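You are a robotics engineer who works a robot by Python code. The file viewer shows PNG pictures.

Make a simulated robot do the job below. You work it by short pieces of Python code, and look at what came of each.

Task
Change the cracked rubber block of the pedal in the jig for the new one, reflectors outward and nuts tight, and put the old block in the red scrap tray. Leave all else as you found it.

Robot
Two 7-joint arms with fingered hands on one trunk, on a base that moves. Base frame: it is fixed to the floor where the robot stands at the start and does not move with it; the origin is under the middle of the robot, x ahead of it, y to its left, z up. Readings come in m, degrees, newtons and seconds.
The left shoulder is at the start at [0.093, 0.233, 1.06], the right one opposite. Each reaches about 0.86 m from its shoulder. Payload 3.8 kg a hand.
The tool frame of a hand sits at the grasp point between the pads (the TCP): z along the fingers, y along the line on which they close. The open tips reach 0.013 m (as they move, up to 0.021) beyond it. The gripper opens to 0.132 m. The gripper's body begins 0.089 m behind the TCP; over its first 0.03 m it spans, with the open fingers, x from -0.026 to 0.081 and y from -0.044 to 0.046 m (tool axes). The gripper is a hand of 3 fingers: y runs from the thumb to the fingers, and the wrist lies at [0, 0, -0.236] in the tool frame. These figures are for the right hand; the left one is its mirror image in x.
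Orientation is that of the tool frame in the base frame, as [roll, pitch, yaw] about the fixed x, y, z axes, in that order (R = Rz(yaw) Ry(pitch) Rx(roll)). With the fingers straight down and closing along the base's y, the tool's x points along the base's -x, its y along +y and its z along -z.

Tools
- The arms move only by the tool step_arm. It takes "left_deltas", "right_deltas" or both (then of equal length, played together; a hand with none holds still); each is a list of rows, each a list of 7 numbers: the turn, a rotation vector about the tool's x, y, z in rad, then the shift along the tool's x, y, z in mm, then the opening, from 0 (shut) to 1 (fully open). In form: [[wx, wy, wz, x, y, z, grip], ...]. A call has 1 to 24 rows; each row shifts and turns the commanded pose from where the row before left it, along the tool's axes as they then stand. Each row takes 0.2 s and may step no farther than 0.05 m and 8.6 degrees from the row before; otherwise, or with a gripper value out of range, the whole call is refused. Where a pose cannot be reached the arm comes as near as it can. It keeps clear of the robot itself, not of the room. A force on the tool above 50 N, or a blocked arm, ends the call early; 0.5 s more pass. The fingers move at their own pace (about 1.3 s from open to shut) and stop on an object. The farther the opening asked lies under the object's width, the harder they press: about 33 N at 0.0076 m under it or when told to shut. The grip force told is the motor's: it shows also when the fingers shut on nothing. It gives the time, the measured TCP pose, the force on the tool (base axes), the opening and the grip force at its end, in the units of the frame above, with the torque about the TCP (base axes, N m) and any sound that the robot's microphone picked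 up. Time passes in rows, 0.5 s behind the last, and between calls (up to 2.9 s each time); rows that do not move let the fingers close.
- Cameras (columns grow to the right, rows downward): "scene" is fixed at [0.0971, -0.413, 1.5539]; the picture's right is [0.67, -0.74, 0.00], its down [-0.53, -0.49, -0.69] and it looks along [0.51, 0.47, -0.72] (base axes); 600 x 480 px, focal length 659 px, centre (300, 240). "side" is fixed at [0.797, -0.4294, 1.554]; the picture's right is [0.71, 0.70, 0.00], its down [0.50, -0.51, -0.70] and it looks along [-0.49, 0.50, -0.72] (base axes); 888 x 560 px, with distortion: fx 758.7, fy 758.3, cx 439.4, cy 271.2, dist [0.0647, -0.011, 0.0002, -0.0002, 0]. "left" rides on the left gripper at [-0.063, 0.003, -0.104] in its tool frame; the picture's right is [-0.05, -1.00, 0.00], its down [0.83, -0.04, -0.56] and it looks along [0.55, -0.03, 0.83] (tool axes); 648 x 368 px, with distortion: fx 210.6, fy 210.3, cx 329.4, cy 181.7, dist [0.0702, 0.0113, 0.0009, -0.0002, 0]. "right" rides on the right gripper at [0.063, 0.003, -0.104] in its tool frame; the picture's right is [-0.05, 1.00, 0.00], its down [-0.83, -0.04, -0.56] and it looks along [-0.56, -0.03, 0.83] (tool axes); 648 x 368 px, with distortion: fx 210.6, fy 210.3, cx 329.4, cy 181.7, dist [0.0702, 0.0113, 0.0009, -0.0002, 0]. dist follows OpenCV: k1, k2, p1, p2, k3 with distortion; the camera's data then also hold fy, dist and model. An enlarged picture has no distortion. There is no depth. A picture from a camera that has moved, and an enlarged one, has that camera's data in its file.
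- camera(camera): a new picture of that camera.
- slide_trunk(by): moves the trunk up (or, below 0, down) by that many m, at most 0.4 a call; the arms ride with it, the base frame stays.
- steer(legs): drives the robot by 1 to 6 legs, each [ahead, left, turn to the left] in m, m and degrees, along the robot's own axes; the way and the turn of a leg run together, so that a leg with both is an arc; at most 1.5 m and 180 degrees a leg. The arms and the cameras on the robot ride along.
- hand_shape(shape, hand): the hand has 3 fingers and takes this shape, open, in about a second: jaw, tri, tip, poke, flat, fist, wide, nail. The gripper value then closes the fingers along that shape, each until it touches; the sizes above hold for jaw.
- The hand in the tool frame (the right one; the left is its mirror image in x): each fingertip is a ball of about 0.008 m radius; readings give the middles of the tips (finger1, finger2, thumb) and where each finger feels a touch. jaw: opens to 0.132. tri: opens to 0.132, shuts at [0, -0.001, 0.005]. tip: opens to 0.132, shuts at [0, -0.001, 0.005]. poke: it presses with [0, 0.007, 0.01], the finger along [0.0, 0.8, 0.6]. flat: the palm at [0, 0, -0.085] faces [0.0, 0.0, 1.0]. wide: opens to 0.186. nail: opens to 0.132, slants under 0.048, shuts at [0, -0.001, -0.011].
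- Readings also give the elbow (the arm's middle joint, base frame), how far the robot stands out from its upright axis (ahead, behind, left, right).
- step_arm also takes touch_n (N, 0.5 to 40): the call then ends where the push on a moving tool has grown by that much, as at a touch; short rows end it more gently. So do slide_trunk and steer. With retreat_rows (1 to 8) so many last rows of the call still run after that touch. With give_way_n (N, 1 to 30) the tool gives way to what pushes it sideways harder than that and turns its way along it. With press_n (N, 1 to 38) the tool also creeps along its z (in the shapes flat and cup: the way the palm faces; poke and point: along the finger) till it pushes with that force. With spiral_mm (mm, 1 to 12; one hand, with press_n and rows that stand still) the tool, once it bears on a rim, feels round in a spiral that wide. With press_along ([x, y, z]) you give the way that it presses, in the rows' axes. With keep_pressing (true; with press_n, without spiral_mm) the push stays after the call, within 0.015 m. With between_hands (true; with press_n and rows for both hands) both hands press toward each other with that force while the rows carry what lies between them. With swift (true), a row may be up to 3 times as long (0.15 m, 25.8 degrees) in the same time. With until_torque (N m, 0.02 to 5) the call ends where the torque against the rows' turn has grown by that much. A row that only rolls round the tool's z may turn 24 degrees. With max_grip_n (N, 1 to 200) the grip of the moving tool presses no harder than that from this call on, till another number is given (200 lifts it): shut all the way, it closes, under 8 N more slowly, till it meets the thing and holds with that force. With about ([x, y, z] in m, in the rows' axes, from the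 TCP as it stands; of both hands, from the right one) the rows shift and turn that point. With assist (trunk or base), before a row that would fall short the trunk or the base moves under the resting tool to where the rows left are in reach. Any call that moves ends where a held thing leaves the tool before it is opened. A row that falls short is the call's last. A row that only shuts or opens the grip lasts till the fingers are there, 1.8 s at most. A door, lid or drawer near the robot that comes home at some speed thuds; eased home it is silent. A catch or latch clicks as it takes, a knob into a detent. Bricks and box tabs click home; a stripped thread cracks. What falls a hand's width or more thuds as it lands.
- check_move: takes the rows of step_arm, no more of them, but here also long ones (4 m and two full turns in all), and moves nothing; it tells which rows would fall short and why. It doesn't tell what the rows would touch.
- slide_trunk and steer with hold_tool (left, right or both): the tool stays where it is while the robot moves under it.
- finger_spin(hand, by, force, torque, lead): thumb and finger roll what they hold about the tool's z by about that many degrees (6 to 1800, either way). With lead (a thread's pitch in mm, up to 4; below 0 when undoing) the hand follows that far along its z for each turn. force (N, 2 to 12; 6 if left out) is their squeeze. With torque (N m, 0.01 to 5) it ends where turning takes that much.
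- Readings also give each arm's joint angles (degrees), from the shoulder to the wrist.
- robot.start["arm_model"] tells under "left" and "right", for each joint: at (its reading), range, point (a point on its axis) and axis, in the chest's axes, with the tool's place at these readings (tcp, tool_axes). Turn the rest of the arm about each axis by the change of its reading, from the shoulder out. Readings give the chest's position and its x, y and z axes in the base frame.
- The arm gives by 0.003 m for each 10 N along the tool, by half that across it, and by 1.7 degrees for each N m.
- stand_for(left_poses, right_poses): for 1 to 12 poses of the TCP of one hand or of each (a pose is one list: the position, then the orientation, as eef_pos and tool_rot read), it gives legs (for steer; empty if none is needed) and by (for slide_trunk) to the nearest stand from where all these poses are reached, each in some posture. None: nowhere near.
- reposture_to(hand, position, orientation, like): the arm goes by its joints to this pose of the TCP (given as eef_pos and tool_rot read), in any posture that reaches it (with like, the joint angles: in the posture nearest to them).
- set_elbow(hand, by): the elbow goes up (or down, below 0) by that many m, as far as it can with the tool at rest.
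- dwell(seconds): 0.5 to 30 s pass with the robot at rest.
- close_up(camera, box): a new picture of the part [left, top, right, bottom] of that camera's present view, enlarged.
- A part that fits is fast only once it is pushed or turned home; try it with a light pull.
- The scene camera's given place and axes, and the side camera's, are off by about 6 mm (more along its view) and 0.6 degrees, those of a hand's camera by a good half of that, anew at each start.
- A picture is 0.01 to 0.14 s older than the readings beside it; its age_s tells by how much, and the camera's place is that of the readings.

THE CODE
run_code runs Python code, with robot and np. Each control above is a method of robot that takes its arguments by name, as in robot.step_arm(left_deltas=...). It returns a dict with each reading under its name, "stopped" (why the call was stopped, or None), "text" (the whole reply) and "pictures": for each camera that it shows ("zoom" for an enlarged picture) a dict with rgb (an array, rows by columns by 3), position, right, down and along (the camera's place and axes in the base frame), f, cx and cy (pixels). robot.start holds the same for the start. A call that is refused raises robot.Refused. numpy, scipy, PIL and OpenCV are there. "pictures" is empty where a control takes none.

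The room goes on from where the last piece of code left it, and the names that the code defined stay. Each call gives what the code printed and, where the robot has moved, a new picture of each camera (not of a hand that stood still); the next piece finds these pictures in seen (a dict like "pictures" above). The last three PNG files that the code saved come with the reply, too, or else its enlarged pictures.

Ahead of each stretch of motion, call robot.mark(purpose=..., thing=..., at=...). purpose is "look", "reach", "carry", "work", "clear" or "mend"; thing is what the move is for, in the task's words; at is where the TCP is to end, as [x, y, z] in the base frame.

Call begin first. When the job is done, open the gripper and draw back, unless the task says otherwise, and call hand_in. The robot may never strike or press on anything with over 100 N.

Request:
begin()

```text
The code runs in /workdir/runs/start0.
t: 0.0
left_eef_pos: [0.5543, 0.1516, 1.0473]
left_tool_rot: [180.0, 0.0, -179.9]
left_ft_force: [-1.2, 0.8, -0.1]
left_moment: [0.02, 0.01, 0.0]
left_gripper_width: 0.1317
left_finger_force: 0.1
left_shape: jaw
left_fingertips: [[-0.012, 0.0738, 0.0048], [0.012, 0.0741, 0.0057], [-0.0008, -0.0748, 0.0041]]
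left_joint angles: [129.5, 56.7, -63.3, 77.9, -77.0, 113.0, -35.2]
left_elbow: [0.3722, 0.3596, 1.158]
right_eef_pos: [0.3896, -0.2877, 1.0475]
right_tool_rot: [180.0, 0.0, -180.0]
right_ft_force: [-0.2, -0.6, 0.1]
right_moment: [-0.01, -0.01, -0.02]
right_gripper_width: 0.132
right_finger_force: 0.1
right_shape: jaw
right_fingertips: [[0.0115, 0.0735, 0.0043], [-0.0122, 0.0736, 0.0041], [0.0002, -0.0746, 0.0035]]
right_joint angles: [20.5, 132.0, 33.3, 109.8, 133.8, -92.7, -47.7]
right_elbow: [0.1544, -0.4729, 1.2474]
trunk travel left (down, up): [-0.35, 0.132]
robot x, y, heading: [-0.0011, 0.0005, 0.1]
stands out: [0.642, 0.28, 0.43, 0.551]
chest position: [0.0474, 0.0003, 1.0495]
chest axes: [[0.874, 0.0, -0.4859], [0.0, 1.0, 0.0], [0.4859, 0.0, 0.874]]
at 0 s; pictures: scene, right, left, side
```

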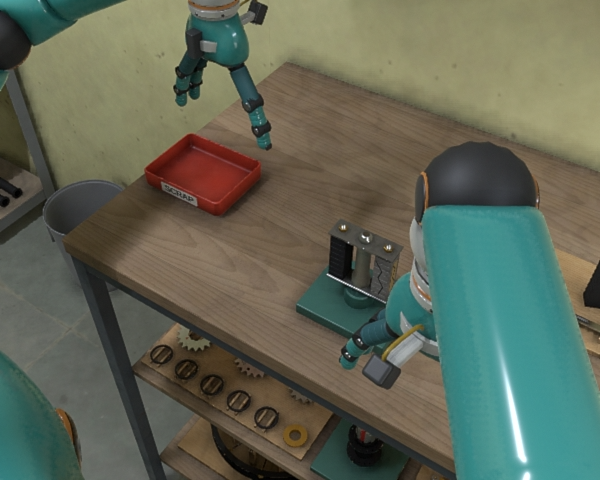

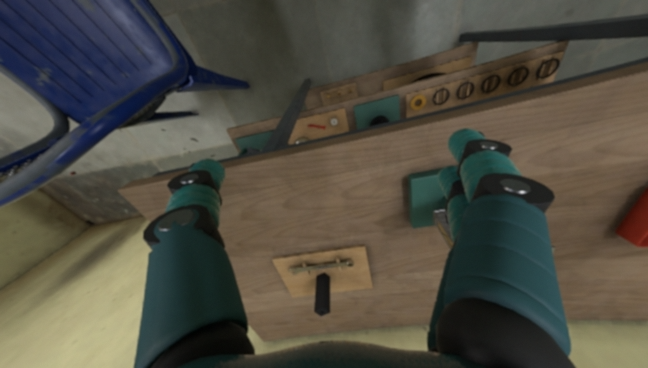

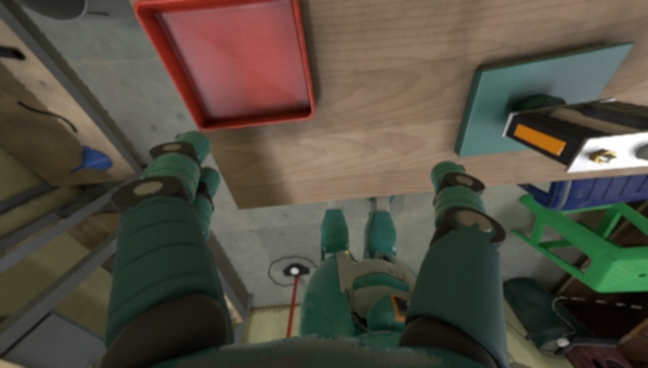

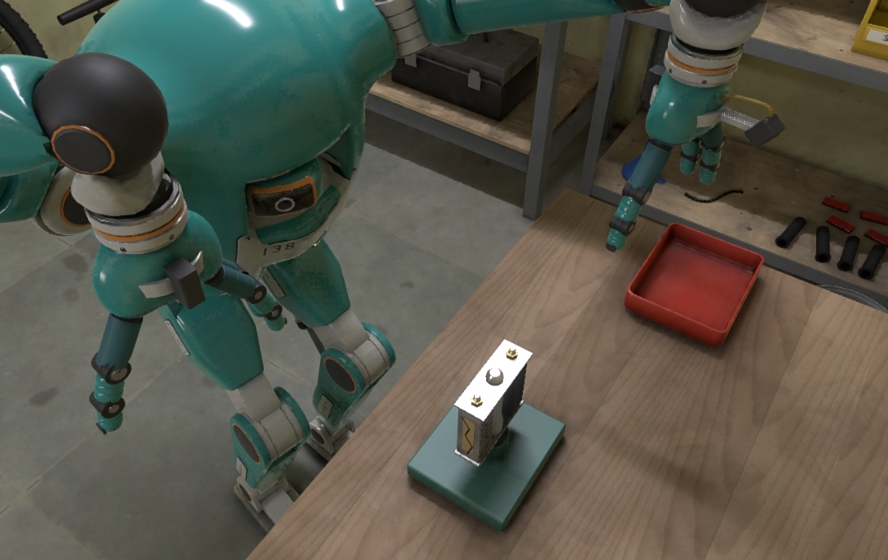

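```python
from PIL import Image
import cv2
print(robot.start.keys())
for k,v in robot.start['pictures'].items():
    print(k,{a:(b if a!='rgb' else b.shape) for a,b in v.items()})
def save(p,name,scale=1):
    im=Image.fromarray(p['rgb'] if isinstance(p,dict) else p)
    if scale!=1: im=im.resize((int(im.width*scale),int(im.height*scale)),Image.LANCZOS)
    im.save(name)
z1=robot.close_up(camera='scene',box=[310,205,430,325]); save(z1['pictures']['zoom'],'z1.png')
z2=robot.close_up(camera='side',box=[420,325,570,475]); save(z2['pictures']['zoom'],'z2.png')
z3=robot.close_up(camera='right',box=[260,225,390,330]); save(z3['pictures']['zoom'],'z3.png')
print({a:(b if a!='rgb' else b.shape) for a,b in z1['pictures']['zoom'].items()})
print(z1['text'])
print(robot.start['arm_model'])
```

```text
dict_keys(['stopped', 'text', 't', 'left_eef_pos', 'left_tool_rot', 'left_ft_force', 'left_moment', 'left_gripper_width', 'left_finger_force', 'left_shape', 'left_fingertips', 'left_joint angles', 'left_elbow', 'right_eef_pos', 'right_tool_rot', 'right_ft_force', 'right_moment', 'right_gripper_width', 'right_finger_force', 'right_shape', 'right_fingertips', 'right_joint angles', 'right_elbow', 'trunk travel left (down, up)', 'robot x, y, heading', 'stands out', 'chest position', 'chest axes', 'pictures', 'arm_model'])
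scene {'position': array([ 0.0971, -0.413 ,  1.5539]), 'right': array([ 0.6749, -0.7379,  0.    ]), 'down': array([-0.5316, -0.4862, -0.6936]), 'along': array([ 0.5118,  0.4681, -0.7204]), 'f': 659.4, 'cx': 300.0, 'cy': 240.0, 'age_s': 0.08, 'rgb': (480, 600, 3)}
right {'position': array([ 0.3262, -0.2849,  1.1523]), 'right': array([ 5.200e-02,  9.986e-01, -4.000e-04]), 'down': array([ 0.8302, -0.0429,  0.5558]), 'along': array([ 0.555 , -0.0293, -0.8314]), 'f': 210.6, 'cx': 329.4, 'cy': 181.7, 'fy': 210.3, 'dist': array([ 0.0702,  0.0113,  0.0009, -0.0002,  0.    ]), 'model': 'radial', 'age_s': 0.099, 'rgb': (368, 648, 3)}
left {'position': array([0.6189, 0.1546, 1.1517]), 'right': array([ 0.0547, -0.9985,  0.0012]), 'down': array([-0.83  , -0.0448,  0.556 ]), 'along': array([-0.5551, -0.0314, -0.8311]), 'f': 210.6, 'cx': 329.4, 'cy': 181.7, 'fy': 210.3, 'dist': array([ 0.0702,  0.0113,  0.0009, -0.0002,  0.    ]), 'model': 'radial', 'age_s': 0.072, 'rgb': (368, 648, 3)}
side {'position': array([ 0.797 , -0.4294,  1.554 ]), 'right': array([0.7139, 0.7002, 0.    ]), 'down': array([ 0.5014, -0.5112, -0.698 ]), 'along': array([-0.4888,  0.4984, -0.7161]), 'f': 758.7, 'cx': 439.4, 'cy': 271.2, 'fy': 758.3, 'dist': array([ 0.0647, -0.011 ,  0.0002, -0.0002,  0.    ]), 'model': 'radial', 'age_s': 0.087, 'rgb': (560, 888, 3)}
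{'position': array([ 0.0971, -0.413 ,  1.5539]), 'right': array([ 0.6749, -0.7379,  0.    ]), 'down': array([-0.5316, -0.4862, -0.6936]), 'along': array([ 0.5118,  0.4681, -0.7204]), 'f': 2637.6, 'cx': 20.0, 'cy': 140.0, 'age_s': 0.08, 'rgb': (480, 600, 3)}
4.00 times; it has an f, cx and cy of its own
{'left': {'at': [129.51, 56.69, -63.33, 77.86, -76.95, 112.99, -35.19], 'range': [[-66.0, 170.0], [-23.0, 147.0], [-147.0, 147.0], [2.0, 144.0], [-164.0, 164.0], [-115.0, 115.0], [-172.0, 172.0]], 'point': [[0.02, 0.1739, 0.0], [0.0357, 0.233, 0.0319], [0.0933, 0.2778, 0.0954], [0.2322, 0.3565, 0.2577], [0.2746, 0.3037, 0.3309], [0.3303, 0.1517, 0.4523], [0.357, 0.1517, 0.4042]], 'axis': [[0.0, -0.9553, -0.2955], [-0.6361, -0.228, 0.7371], [-0.5954, -0.4626, -0.6569], [0.7888, -0.1808, -0.5875], [-0.2748, 0.7512, -0.6001], [0.7137, 0.5776, 0.3962], [-0.4858, 0.0007, 0.8741]], 'slides': [False, False, False, False, False, False, False], 'tcp': [0.4451, 0.1516, 0.2457], 'tool_axes': [[-0.8741, -0.0015, -0.4858], [-0.001, 1.0, -0.0014], [0.4858, -0.0007, -0.8741]]}, 'right': {'at': [20.46, 132.0, 33.31, 109.79, 133.76, -92.67, -47.66], 'range': [[-66.0, 170.0], [-23.0, 147.0], [-147.0, 147.0], [2.0, 144.0], [-164.0, 164.0], [-115.0, 115.0], [-172.0, 172.0]], 'point': [[0.02, -0.1739, 0.0], [0.0271, -0.2425, 0.0012], [0.013, -0.3152, 0.0635], [-0.0021, -0.4715, 0.2282], [0.0592, -0.4239, 0.2909], [0.1851, -0.2878, 0.3719], [0.2119, -0.2878, 0.3238]], 'axis': [[0.0, -0.9553, 0.2955], [-0.9369, -0.1033, -0.3339], [-0.1466, -0.751, 0.6438], [-0.7797, 0.4883, 0.392], [0.6225, 0.6725, 0.4004], [0.5884, -0.7394, 0.3271], [0.4864, 0.0005, -0.8737]], 'slides': [False, False, False, False, False, False, False], 'tcp': [0.3001, -0.2877, 0.1654], 'tool_axes': [[-0.8737, 0.0003, -0.4864],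 [0.0, 1.0, 0.0006], [0.4864, 0.0005, -0.8737]]}}
at 0 s; pictures: z1.png, z2.png, z3.png
```

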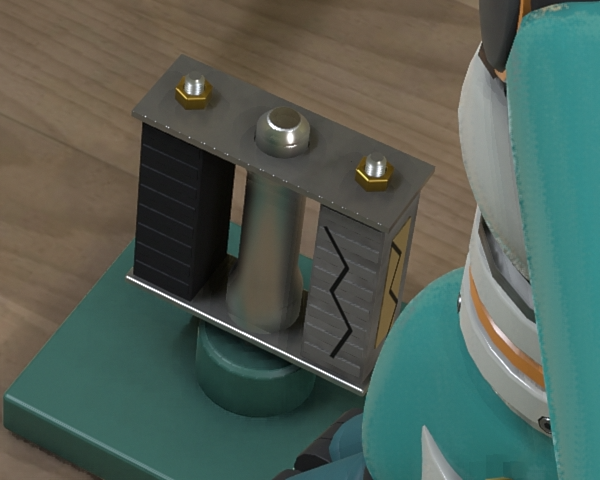

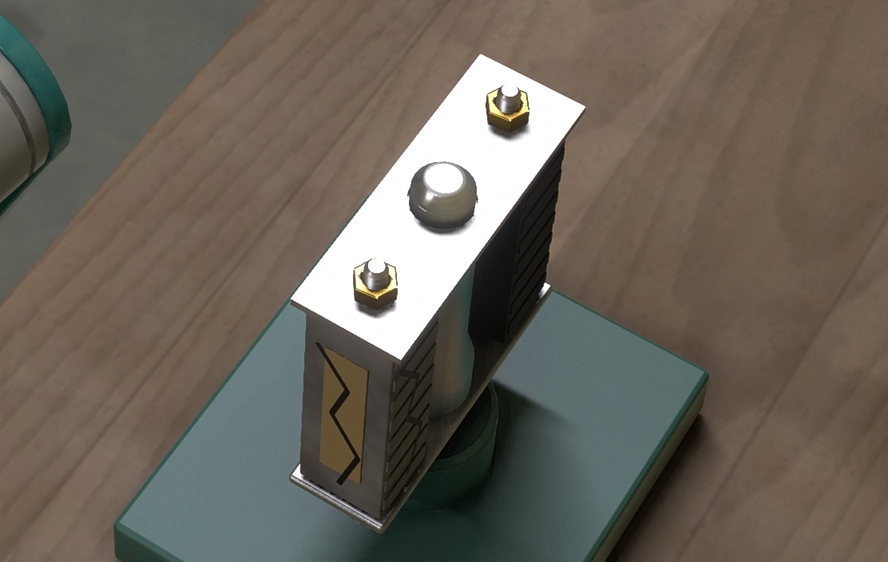

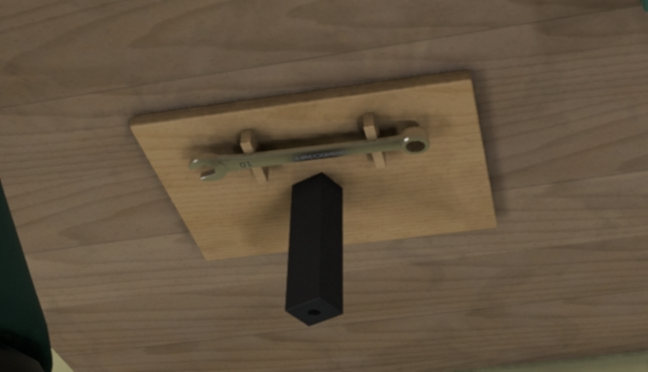

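```python
P0=dict(robot.start['pictures'])
Z={'scene1':z1['pictures']['zoom'],'side1':z2['pictures']['zoom'],'right1':z3['pictures']['zoom']}
def zoom(cam,box,name=None,scale=1):
    z=robot.close_up(camera=cam,box=box)['pictures']['zoom']
    if name: save(z,name,scale)
    return z
Z['left1']=zoom('left',[490,80,648,190],'z1.png',1.5)
Z['scene2']=zoom('scene',[520,230,600,360],'z2.png',1.5)
Z['right2']=zoom('right',[280,245,365,325],'z3.png',2)
```

```text
at 0 s; pictures: z1.png, z2.png, z3.png
```

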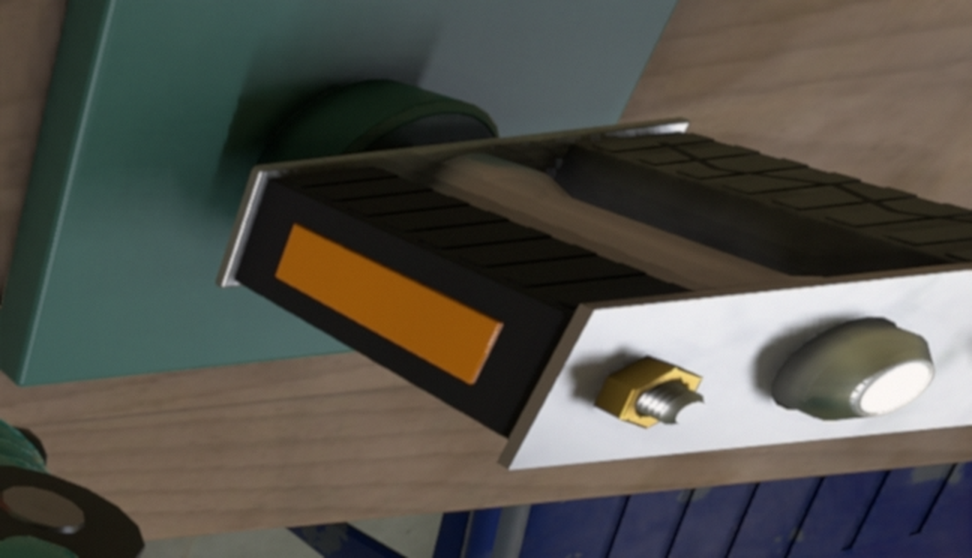

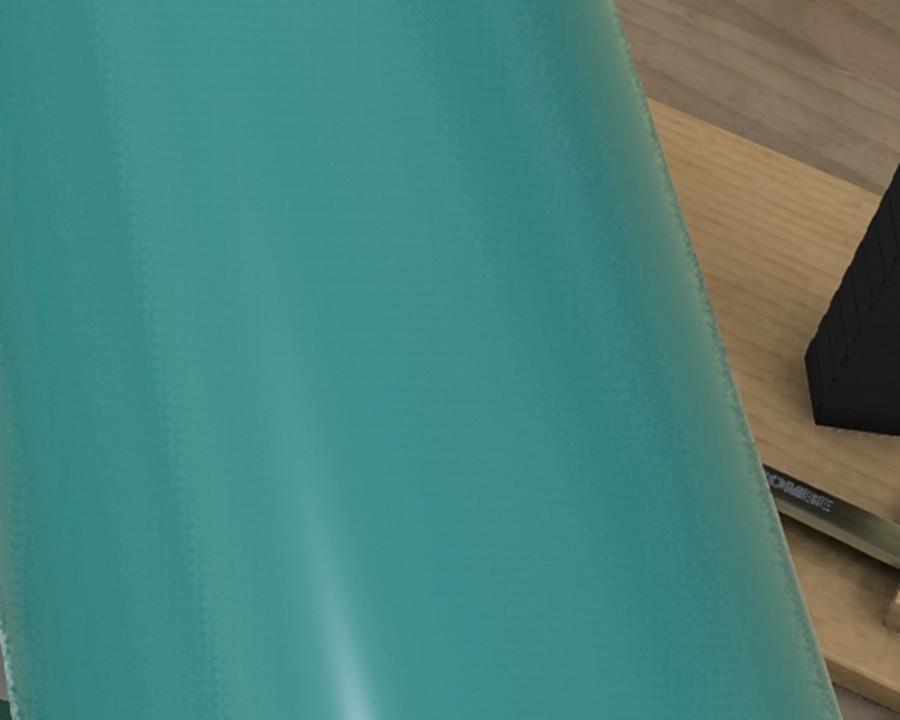

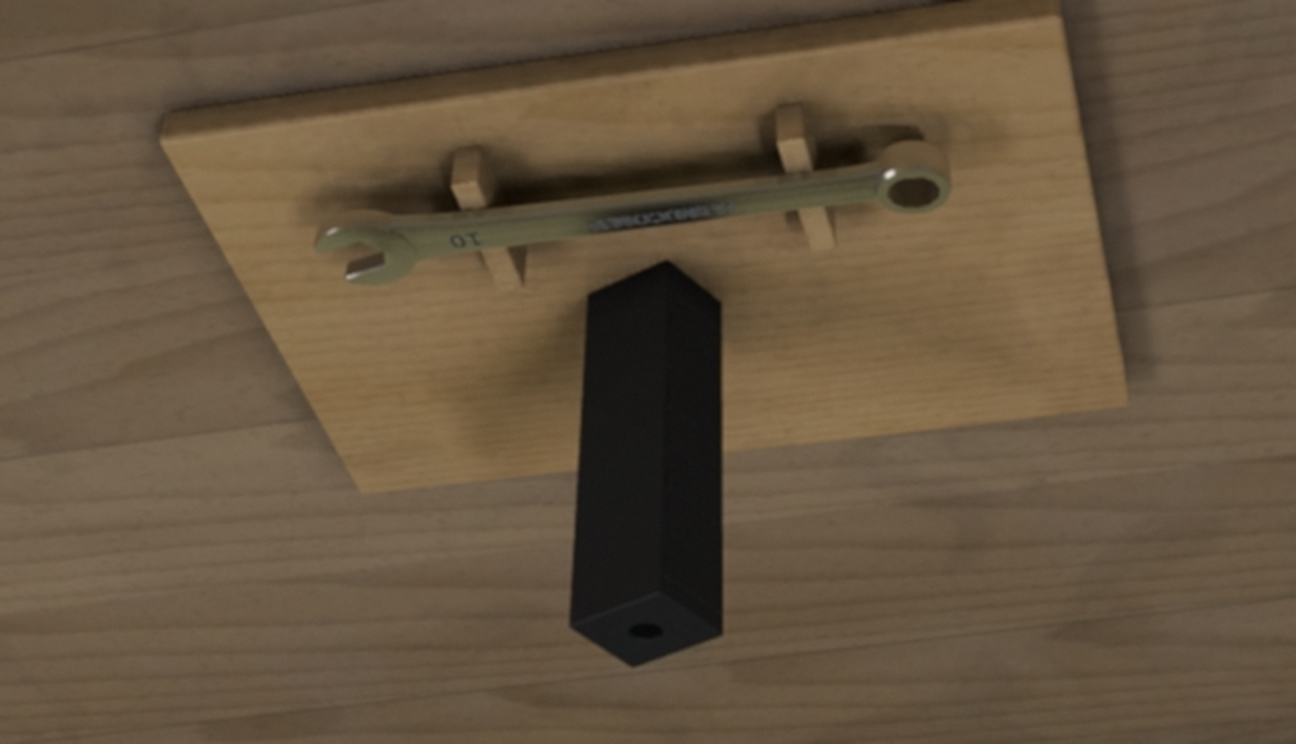

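```python
from scipy.spatial.transform import Rotation as Rot
np.set_printoptions(precision=4,suppress=True,linewidth=160)
def ray(p,u,v):
    fy=p.get('fy',p['f'])
    x=(u-p['cx'])/p['f']; y=(v-p['cy'])/fy
    if 'dist' in p and p['dist'] is not None:
        K=np.array([[p['f'],0,p['cx']],[0,fy,p['cy']],[0,0,1]])
        x,y=cv2.undistortPoints(np.array([[[u,v]]],float),K,np.array(p['dist'],float))[0,0]
    d=x*np.array(p['right'])+y*np.array(p['down'])+np.array(p['along'])
    return np.array(p['position']),d/np.linalg.norm(d)
def tri(obs):
    A=np.zeros((3,3));b=np.zeros(3);rs=[]
    for p,u,v in obs:
        o,d=ray(p,u,v);M=np.eye(3)-np.outer(d,d);A+=M;b+=M@o;rs.append((o,M))
    X=np.linalg.solve(A,b)
    return X,[round(float(np.linalg.norm(M@(X-o)))*1000,1) for o,M in rs]
def onz(p,u,v,z):
    o,d=ray(p,u,v);return o+d*(z-o[2])/d[2]
def proj(p,X):
    X=np.atleast_2d(X)-np.array(p['position'])
    c=np.stack([X@np.array(p['right']),X@np.array(p['down']),X@np.array(p['along'])],1)
    x=c[:,0]/c[:,2];y=c[:,1]/c[:,2]
    if 'dist' in p and p['dist'] is not None:
        k1,k2,p1,p2,k3=p['dist'];r2=x*x+y*y;s=1+k1*r2+k2*r2*r2+k3*r2**3
        x,y=x*s+2*p1*x*y+p2*(r2+2*x*x),y*s+p1*(r2+2*y*y)+2*p2*x*y
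    return np.stack([x*p['f']+p['cx'],y*p.get('fy',p['f'])+p['cy']],1)
for k in Z: print(k,Z[k]['rgb'].shape,Z[k]['f'],Z[k]['cx'],Z[k]['cy'])
S,D,L=Z['scene1'],Z['side1'],Z['left1']
pts={'boltL':[(S,195,78),(D,510,91),(L,688/1.5,410/1.5)],'boltR':[(S,376,160),(D,376,267)],'cap':[(S,284,119),(D,444,180),(L,893/1.5,387/1.5)],
'c_farL':[(S,182,55),(D,585,106),(L,593/1.5,308/1.5)],'c_nearL':[(S,132,112),(D,480,54),(L,509/1.5,470/1.5)],'c_farR':[(S,434,167),(D,401,359)],'c_nearR':[(S,384,230),(D,292,301)],
'b_nearL':[(S,127,275),(L,222/1.5,285/1.5)],'b_nearR':[(S,362,390),(D,291,477)],'b_farL':[(D,551,289),(L,262/1.5,170/1.5)],
'jig_nearL':[(S,4,397),(L,22/1.5,384/1.5)]}
for k,o in pts.items():
    print(k,*tri(o),'| fixed only', tri(o[:2])[0])
s0,d0,l0,r0=P0['scene'],P0['side'],P0['left'],P0['right']
print('table corner',tri([(s0,64,238),(d0,566,188),(l0,238,209)]))
print('tray',tri([(s0,146,170),(d0,671,224),(l0,198,128)]), tri([(s0,217,203),(d0,626,294),(l0,314,112)]), tri([(s0,262,163),(d0,724,334)]),tri([(s0,189,133),(d0,764,257)]))
```

```text
scene1 (480, 600, 3) 2637.6 20.0 140.0
side1 (562, 888, 3) 2858.3 235.1 -202.4
right1 (372, 648, 3) 780.8 339.9 -159.1
left1 (372, 648, 3) 750.3 -438.8 343.8
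scene2 (480, 600, 3) 2434.7 -507.7 36.9
right2 (372, 648, 3) 1030.9 357.1 -307.1
boltL [ 0.5429 -0.0691  0.9963] [5.5, 6.4, 5.2] | fixed only [ 0.541  -0.0751  1.006 ]
boltR [ 0.5516 -0.1344  1.0041] [1.9, 1.9] | fixed only [ 0.5516 -0.1344  1.0041]
cap [ 0.5483 -0.0997  0.9953] [4.9, 5.9, 4.9] | fixed only [ 0.5465 -0.1049  1.0044]
c_farL [ 0.5554 -0.0536  0.987 ] [5.8, 6.8, 5.4] | fixed only [ 0.5532 -0.0603  0.9972]
c_nearL [ 0.5257 -0.0591  0.9874] [5.7, 6.5, 5.4] | fixed only [ 0.5241 -0.0657  0.9976]
c_farR [ 0.5686 -0.1439  0.9946] [1.9, 1.9] | fixed only [ 0.5686 -0.1439  0.9946]
c_nearR [ 0.5393 -0.1486  0.9937] [1.1, 1.1] | fixed only [ 0.5393 -0.1486  0.9937]
b_nearL [ 0.5325 -0.0571  0.9061] [3.7, 3.7] | fixed only [ 0.5325 -0.0571  0.9061]
b_nearR [ 0.5409 -0.1487  0.9186] [0.6, 0.6] | fixed only [ 0.5409 -0.1487  0.9186]
b_farL [ 0.5513 -0.0518  0.9061] [4.8, 4.8] | fixed only [ 0.5513 -0.0518  0.9061]
jig_nearL [ 0.4887 -0.0437  0.8728] [3.0, 3.0] | fixed only [ 0.4887 -0.0437  0.8728]
table corner (array([0.353 , 0.2948, 0.865 ]), [6.2, 12.8, 10.1])
tray (array([0.5123, 0.2976, 0.8976]), [6.8, 11.3, 11.4]) (array([0.5383, 0.163 , 0.8895]), [4.8, 10.8, 8.9]) (array([0.644 , 0.1695, 0.9027]), [3.5, 3.5]) (array([0.6166, 0.3087, 0.9046]), [3.1, 3.1])
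at 0 s; pictures: none, as the robot has not moved
```

```python
from PIL import ImageDraw
def pose(r,h):
    return np.array(r[h+'_eef_pos'],float),Rot.from_euler('xyz',r[h+'_tool_rot'],degrees=True).as_matrix()
def tips(r,h):
    p,R=pose(r,h);return p+np.array(r[h+'_fingertips'])@R.T
st=robot.start
print(st['left_eef_pos'],st['left_tool_rot'],st['left_fingertips'])
def overlay(z,X,rad=None,col=(255,0,0),im=None,scale=1):
    if im is None:
        im=Image.fromarray(z['rgb']); 
        if scale!=1: im=im.resize((int(im.width*scale),int(im.height*scale)),Image.LANCZOS)
    d=ImageDraw.Draw(im)
    for x in np.atleast_2d(X):
        u,v=proj(z,x)[0]*scale
        d.line([u-4,v,u+4,v],fill=col);d.line([u,v-4,u,v+4],fill=col)
        if rad:
            r=rad*z['f']/np.dot(x-z['position'],z['along'])*scale
            d.ellipse([u-r,v-r,u+r,v+r],outline=col)
    return im
def mosaic(ims,cols,name):
    w=max(i.width for i in ims);h=max(i.height for i in ims);rows=(len(ims)+cols-1)//cols
    M=Image.new('RGB',(w*cols,h*rows))
    for k,i in enumerate(ims): M.paste(i,((k%cols)*w,(k//cols)*h))
    M.save(name)
TL,TR=tips(st,'left'),tips(st,'right')
Z['s_lt']=zoom('scene',[160,70,285,170]);Z['s_rt']=zoom('scene',[320,310,420,390])
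Z['d_lt']=zoom('side',[580,140,760,255]);Z['d_rt']=zoom('side',[70,295,310,445])
mosaic([overlay(Z['s_lt'],TL,.008),overlay(Z['s_rt'],TR,.008)],2,'z1.png')
mosaic([overlay(Z['d_lt'],TL,.008),overlay(Z['d_rt'],TR,.008)],1,'z2.png')
mosaic([overlay(l0,TL,.008,scale=1.5),overlay(r0,TR,.008,scale=1.5)],1,'z3.png')
```

```text
[0.5543, 0.1516, 1.0473] [180.0, 0.0, -179.9] [[-0.012, 0.0738, 0.0048], [0.012, 0.0741, 0.0057], [-0.0008, -0.0748, 0.0041]]
at 0 s; pictures: z1.png, z2.png, z3.png
```

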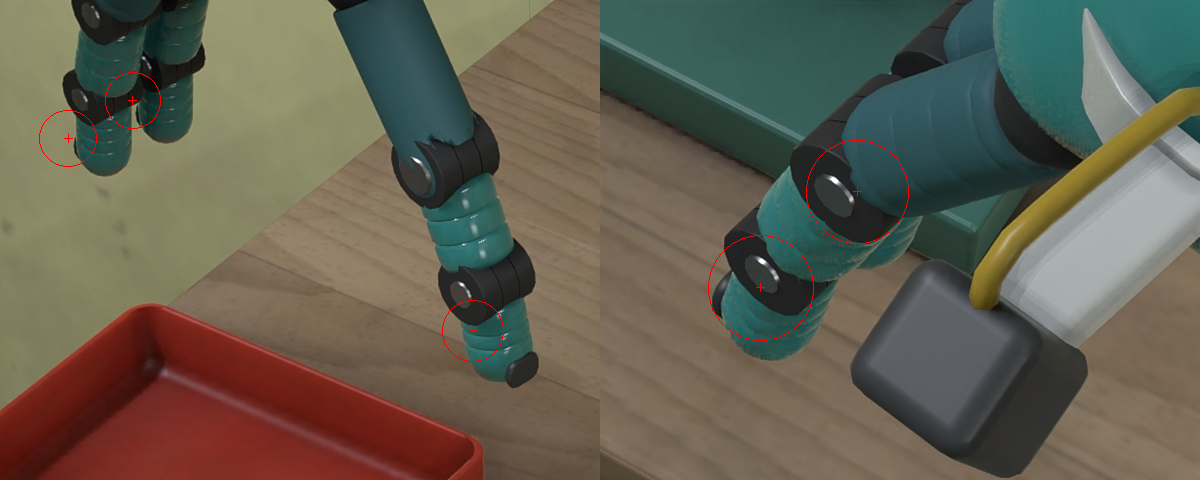

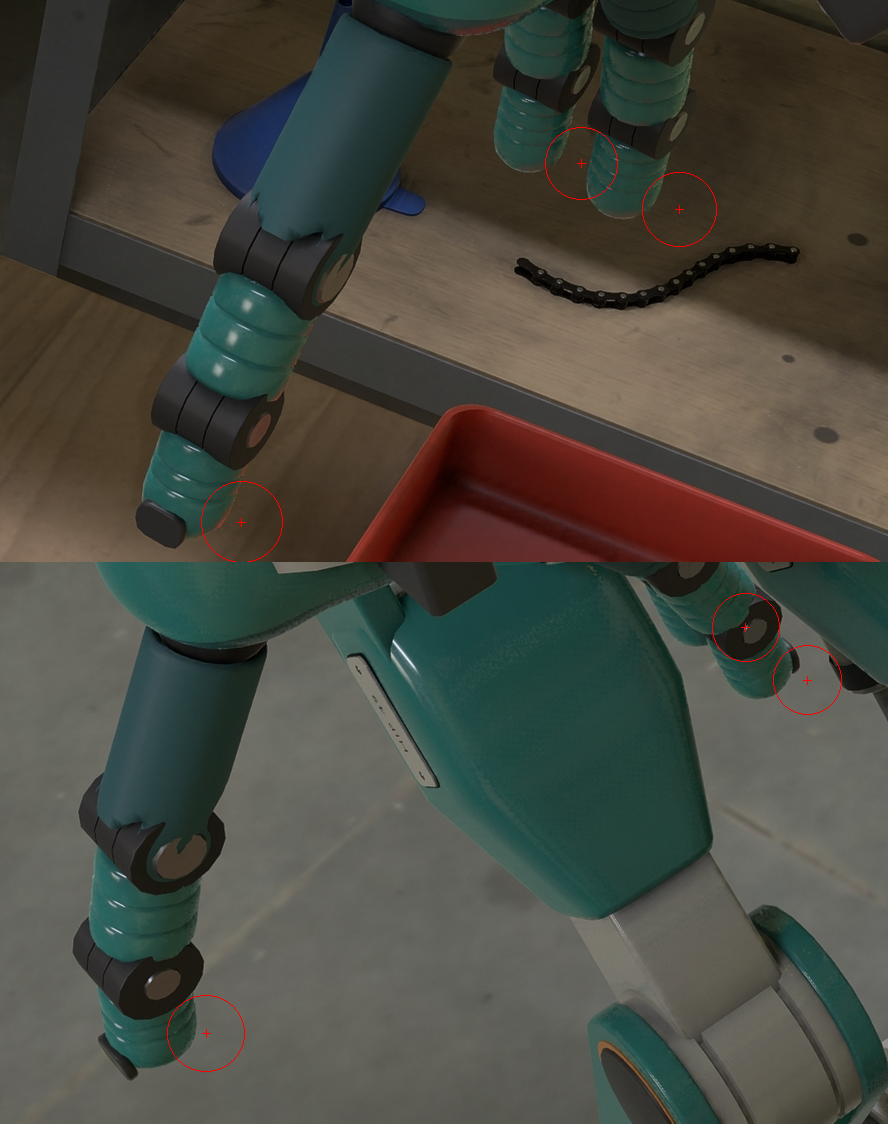

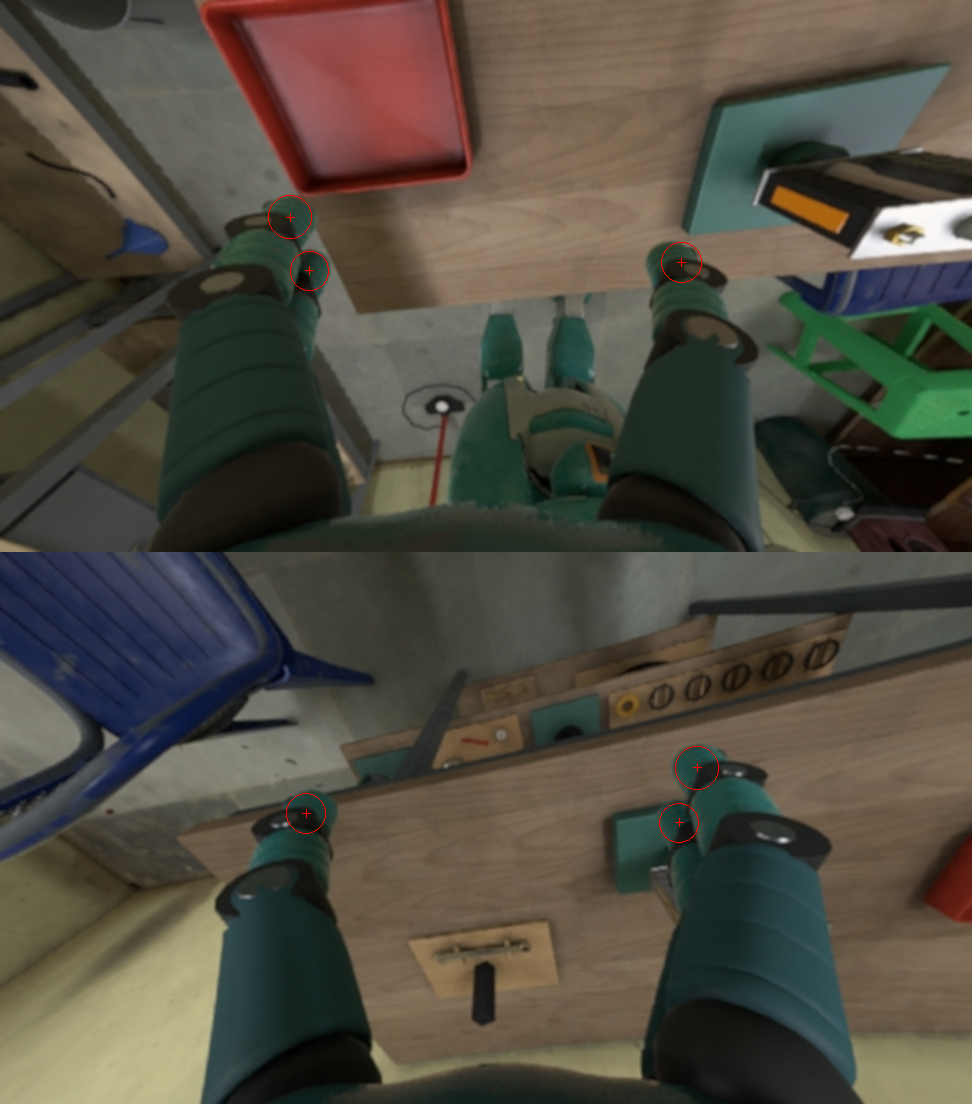

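```python
Z['s_jig']=zoom('scene',[285,205,435,345]);Z['d_jig']=zoom('side',[395,330,585,540]);Z['l_jig']=zoom('left',[440,30,648,190]);Z['r_jig']=zoom('right',[390,160,480,250])
save(Z['s_jig'],'z1.png',1.5);save(Z['d_jig'],'z2.png',1.5)
mosaic([overlay(Z['l_jig'],np.zeros((0,3)),scale=1.5),overlay(Z['r_jig'],np.zeros((0,3)),scale=1.5)],1,'z3.png')
```

```text
at 0 s; pictures: z1.png, z2.png, z3.png
```

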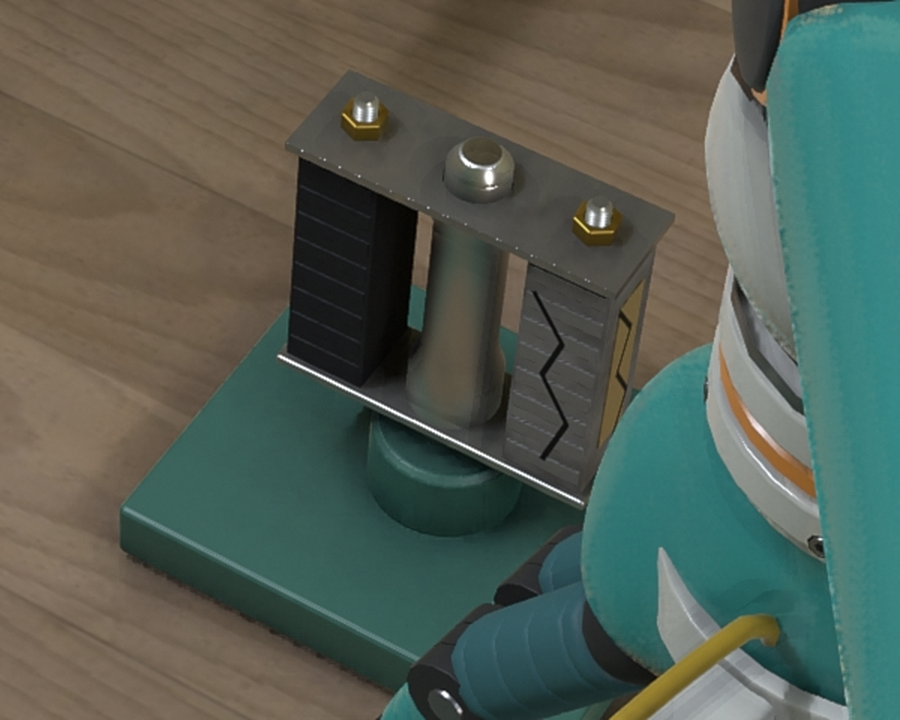

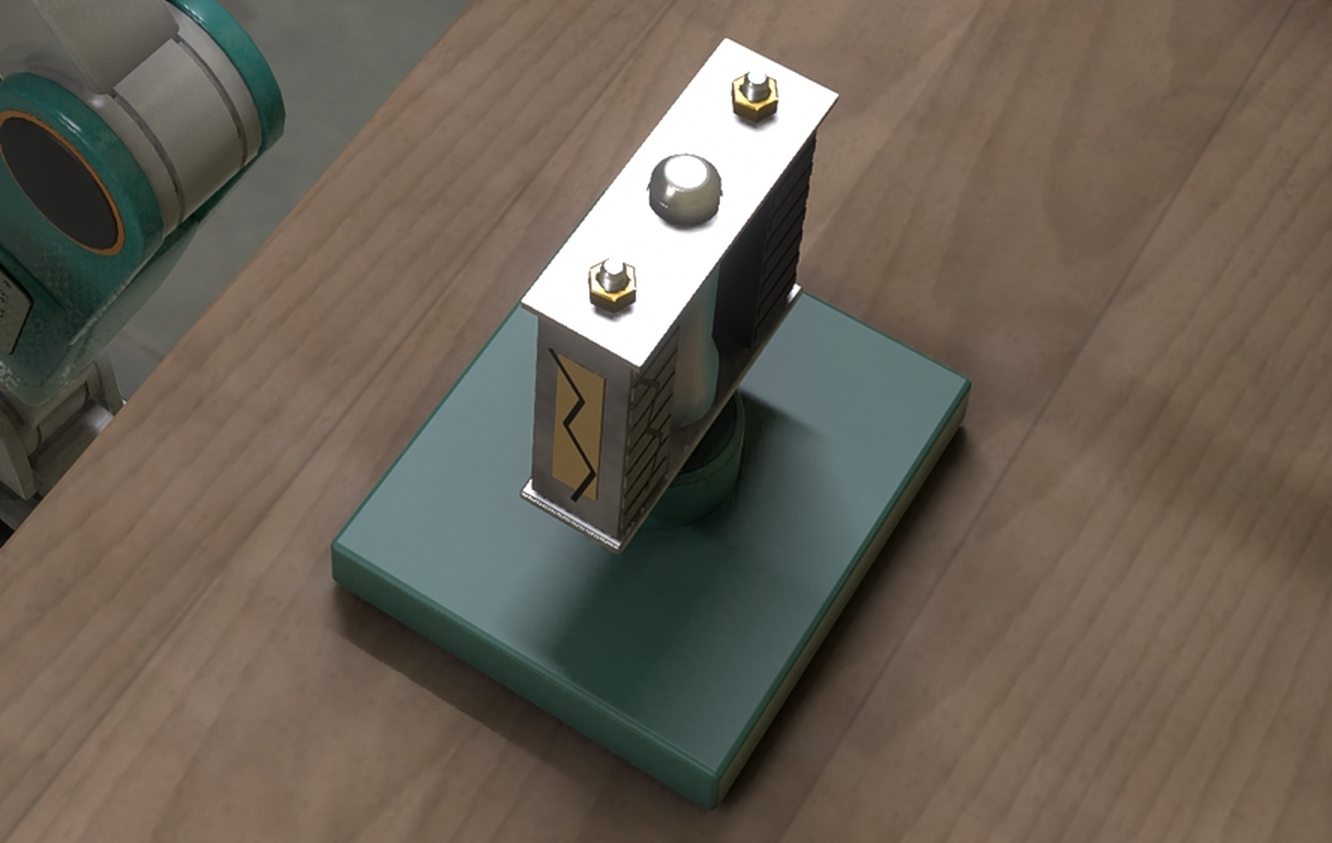

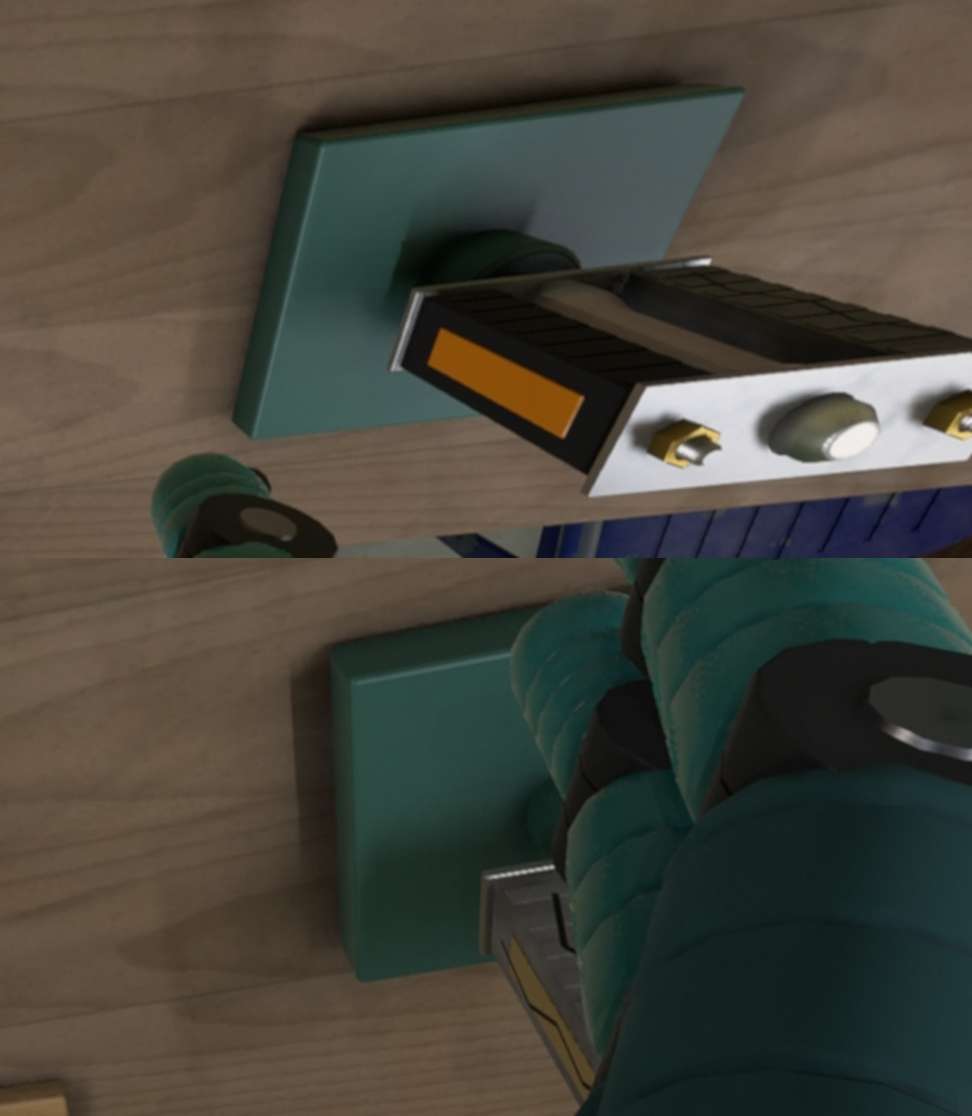

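```python
from scipy.optimize import least_squares
CAMS=['scene','side','left','right']
COR={c:np.zeros(6) for c in CAMS}
def fix(p,cam,cor=None):
    c=COR[cam] if cor is None else cor
    A=np.stack([p['right'],p['down'],p['along']],1)
    U,_,Vt=np.linalg.svd(A);A=U@Vt
    A2=A@Rot.from_rotvec(c[3:]).as_matrix()
    q=dict(p);q['position']=np.array(p['position'])+A@c[:3];q['right'],q['down'],q['along']=A2.T
    return q
OBS=[] # name, cam, pic, u, v, sigma(px)
KNOWN={}
def ob(name,cam,p,u,v,s=1.0,sig=1.5): OBS.append((name,cam,p,u/s,v/s,sig))
for n,(u,v) in {'boltL':(195,78),'boltR':(376,160),'cap':(284,119),'c_farL':(182,55),'c_nearL':(132,112),'c_farR':(434,167),'c_nearR':(384,230),'jig_nearL':(4,397)}.items(): ob(n,'scene',S,u,v)
for n,(u,v) in {'boltL':(510,91),'boltR':(376,267),'cap':(444,180),'c_farL':(585,106),'c_nearL':(480,54),'c_farR':(401,359),'c_nearR':(292,301),'b_nearR':(291,475)}.items(): ob(n,'side',D,u,v)
for n,(u,v) in {'boltL':(688,410),'cap':(893,387),'c_farL':(593,308),'c_nearL':(509,470)}.items(): ob(n,'left',L,u,v,1.5)
for n,(u,v) in {'jig_nearR':(334,545),'jig_farR':(718,778),'jig_farL':(969,383)}.items(): ob(n,'side',Z['d_jig'],u,v,1.5,2)
for n,(u,v) in {'jig_nearL':(251,437),'jig_farR':(744,91),'jig_farL':(320,141)}.items(): ob(n,'left',Z['l_jig'],u,v,1.5,2)
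for n,(u,v) in {'jig_nearR':(353,682-558),'jig_farR':(359,980-558),'b_nearR':(487,878-558)}.items(): ob(n,'right',Z['r_jig'],u,v,1.5,2.5)
ob('tc','scene',s0,64,238);ob('tc','side',d0,566,188);ob('tc','left',l0,238,209)
def known(name,X,sig=0.0012): KNOWN[name]=(np.array(X),sig)
for i in range(3): known('TL%d'%i,TL[i]);known('TR%d'%i,TR[i])
def tipob(cam,p,T,pref,pairs,sig=3):
    for (a,b) in pairs:
        i=int(np.argmin(np.linalg.norm(proj(p,T)-np.array(a),axis=1)));ob(pref+str(i),cam,p,*b,1,sig)
tipob('scene',Z['s_lt'],TL,'TL',[((68,138),(103,149)),((132,100),(166,117)),((473,330),(500,352))])
tipob('scene',Z['s_rt'],TR,'TR',[((160,287),(172,311)),((257,191),(272,221))],5)
tipob('side',Z['d_lt'],TL,'TL',[((581,163),(531,137)),((679,209),(624,183)),((241,522),(188,499))],4)
tipob('side',Z['d_rt'],TR,'TR',[((206,471),(152,463)),((807,118),(757,103)),((746,65),(695,50))],4)
ob('TL2','left',l0,667,262,1.5,1.5);ob('TL0','left',l0,290,218,1.5,1.5)
ob('TR2','right',r0,316,812-552,1.5,1.5);ob('TR0','right',r0,701,768-552,1.5,1.5)
PTS={}
def BA(verbose=True,extra=None):
    names=sorted({o[0] for o in OBS})
    X0=[]
    for n in names:
        if n in KNOWN: X0.append(KNOWN[n][0])
        elif n in PTS: X0.append(PTS[n])
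        else: X0.append(tri([(fix(o[2],o[1]),o[3],o[4]) for o in OBS if o[0]==n])[0])
    x0=np.concatenate([np.concatenate([COR[c] for c in CAMS]),np.ravel(X0)])
    def res(x,detail=False):
        cor={c:x[6*i:6*i+6] for i,c in enumerate(CAMS)};X=dict(zip(names,x[24:].reshape(-1,3)))
        r=[];cache={}
        for n,c,p,u,v,s in OBS:
            if id(p) not in cache: cache[id(p)]=fix(p,c,cor[c])
            e=(proj(cache[id(p)],X[n])[0]-[u,v])/s;r+=list(e)
            if detail and np.linalg.norm(e)>2: print('  res',n,c,e*s)
        for c in CAMS:
            k=1 if c in('scene','side') else .55
            r+=list(cor[c][:3]/(np.array([.005,.005,.008])*k))+list(cor[c][3:]/(np.radians(.5)*k))
        for n,(Xk,s) in KNOWN.items():
            if n in X: r+=list((X[n]-Xk)/s)
        for grp in LEVEL:
            zs=np.array([X[n][2] for n in grp if n in X]); r+=list((zs-zs.mean())/0.0003)
        return np.array(r)
    sol=least_squares(res,x0,x_scale=1e-3,loss='soft_l1',f_scale=2)
    res(sol.x,verbose)
    for i,c in enumerate(CAMS):
        COR[c]=sol.x[6*i:6*i+6]
        if verbose: print(c,COR[c][:3]*1000,np.degrees(COR[c][3:]))
    PTS.update(dict(zip(names,sol.x[24:].reshape(-1,3))))
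LEVEL=[['c_farL','c_nearL','c_farR','c_nearR'],['boltL','boltR'],['jig_nearL','jig_nearR','jig_farL','jig_farR']]
BA()
for n,x in PTS.items(): print(n,x)
```

```text
scene [-1.7459 -2.8442 -6.4876] [ 0.1203 -0.2184 -0.8561]
side [2.3336 1.2576 4.5158] [-0.2528  0.6886  0.2217]
left [ 2.3418  0.3389 -4.1625] [-0.0525  0.1802 -0.0408]
right [-2.0405  0.2408 -2.0225] [ 0.0073  0.1393 -0.0899]
TL0 [0.566  0.2253 1.0422]
TL1 [0.5429 0.2258 1.0418]
TL2 [0.5551 0.0768 1.0427]
TR0 [ 0.3778 -0.214   1.0435]
TR1 [ 0.4015 -0.2144  1.0435]
TR2 [ 0.3894 -0.3617  1.0437]
b_nearR [ 0.5482 -0.1408  0.9126]
boltL [ 0.5482 -0.0652  0.9992]
boltR [ 0.559  -0.1262  0.9992]
c_farL [ 0.5606 -0.0499  0.9899]
c_farR [ 0.5761 -0.136   0.9899]
c_nearL [ 0.5311 -0.0553  0.99  ]
c_nearR [ 0.5467 -0.1411  0.9896]
cap [ 0.5537 -0.0957  0.9983]
jig_farL [ 0.5956 -0.0234  0.8783]
jig_farR [ 0.618  -0.149   0.8783]
jig_nearL [ 0.4892 -0.0422  0.8783]
jig_nearR [ 0.5122 -0.1682  0.8783]
tc [0.3537 0.302  0.8592]
at 0 s; pictures: none, as the robot has not moved
```

```python
R2=fix(Z['right2'],'right');S2=fix(Z['scene2'],'scene')
print('block base corner (near)',tri([(R2,667/2,261/2),(S2,816/1.5,424/1.5)]))
print('block base corner (left)',tri([(R2,721/2,302/2),(S2,806/1.5,357/1.5)]))
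print('text',tri([(R2,665/2,216/2),(S2,790/1.5,489/1.5)]))
for z in (0.868,0.872):
  print('z',z)
  for n,(u,v) in {'board nl':(1060,15),'board nr':(162,140),'board fr':(362,492),'board fl':(1128,405),'blk1':(667,261),'blk2':(721,302),'blk3':(588,296)}.items(): print(n,onz(R2,u/2,v/2,z))
for z in (0.878,0.884,0.89):
  print('z',z)
  for n,(u,v) in {'ring':(914,190),'open':(362,256),'cradleL':(803,190),'cradleR':(484,232),'text':(665,216)}.items(): print(n,onz(R2,u/2,v/2,z))
for z in (0.94,0.947):
  for n,(u,v) in {'t1':(660,591),'t2':(722,633),'t3':(570,626),'t4':(633,666),'hole':(646,631)}.items(): print(n,onz(R2,u/2,v/2,z))
s1,d1,l1=fix(s0,'scene'),fix(d0,'side'),fix(l0,'left')
print('tray',tri([(s1,146,170),(d1,671,224),(l1,198,128)]), tri([(s1,217,203),(d1,626,294),(l1,314,112)]), tri([(s1,262,163),(d1,724,334)]),tri([(s1,189,133),(d1,764,257)]))
Z['ring']=zoom('right',[325,250,365,280],'z1.png',2)
Z['nutR_d']=zoom('side',[452,380,502,420],'z2.png',1)
Z['nutR_s']=zoom('scene',[335,215,405,265],'z3.png',1.5)
print(Z['ring']['f'],Z['nutR_d']['f'])
```

```text
block base corner (near) (array([ 0.7556, -0.3191,  0.871 ]), [0.4, 0.4])
block base corner (left) (array([ 0.7746, -0.3075,  0.8697]), [0.3, 0.3])
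text (array([ 0.7358, -0.321 ,  0.8707]), [3.5, 3.5])
z 0.868
board nl [ 0.6783 -0.2315  0.868 ]
board nr [ 0.7102 -0.4278  0.868 ]
board fr [ 0.8573 -0.4047  0.868 ]
board fl [ 0.8266 -0.2082  0.868 ]
blk1 [ 0.7606 -0.3192  0.868 ]
blk2 [ 0.7776 -0.3074  0.868 ]
blk3 [ 0.7736 -0.3387  0.868 ]
z 0.872
board nl [ 0.6734 -0.2323  0.872 ]
board nr [ 0.7048 -0.4258  0.872 ]
board fr [ 0.8499 -0.4031  0.872 ]
board fl [ 0.8196 -0.2093  0.872 ]
blk1 [ 0.7545 -0.3188  0.872 ]
blk2 [ 0.7713 -0.3071  0.872 ]
blk3 [ 0.7673 -0.338   0.872 ]
z 0.878
ring [ 0.7222 -0.2627  0.878 ]
open [ 0.7401 -0.3863  0.878 ]
cradleL [ 0.721  -0.2869  0.878 ]
cradleR [ 0.7326 -0.358   0.878 ]
text [ 0.7288 -0.3175  0.878 ]
z 0.884
ring [ 0.7135 -0.2632  0.884 ]
open [ 0.7311 -0.3841  0.884 ]
cradleL [ 0.7124 -0.2869  0.884 ]
cradleR [ 0.7237 -0.3564  0.884 ]
text [ 0.72   -0.3168  0.884 ]
z 0.89
ring [ 0.7049 -0.2638  0.89  ]
open [ 0.722 -0.382  0.89 ]
cradleL [ 0.7038 -0.2869  0.89  ]
cradleR [ 0.7149 -0.3549  0.89  ]
text [ 0.7112 -0.3162  0.89  ]
t1 [ 0.7643 -0.3196  0.94  ]
t2 [ 0.7824 -0.3077  0.94  ]
t3 [ 0.7778 -0.3392  0.94  ]
t4 [ 0.7956 -0.3273  0.94  ]
hole [ 0.7807 -0.3235  0.94  ]
t1 [ 0.75   -0.3185  0.947 ]
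t2 [ 0.7674 -0.307   0.947 ]
t3 [ 0.763  -0.3375  0.947 ]
t4 [ 0.7802 -0.326   0.947 ]
hole [ 0.7658 -0.3223  0.947 ]
tray (array([0.5145, 0.3091, 0.8883]), [1.2, 3.0, 2.8]) (array([0.5421, 0.1673, 0.8874]), [3.3, 2.8, 3.2]) (array([0.6532, 0.188 , 0.8893]), [0.0, 0.0]) (array([0.6257, 0.3348, 0.8868]), [0.4, 0.4])
2689.7 10712.9
at 0 s; pictures: z1.png, z2.png, z3.png
```

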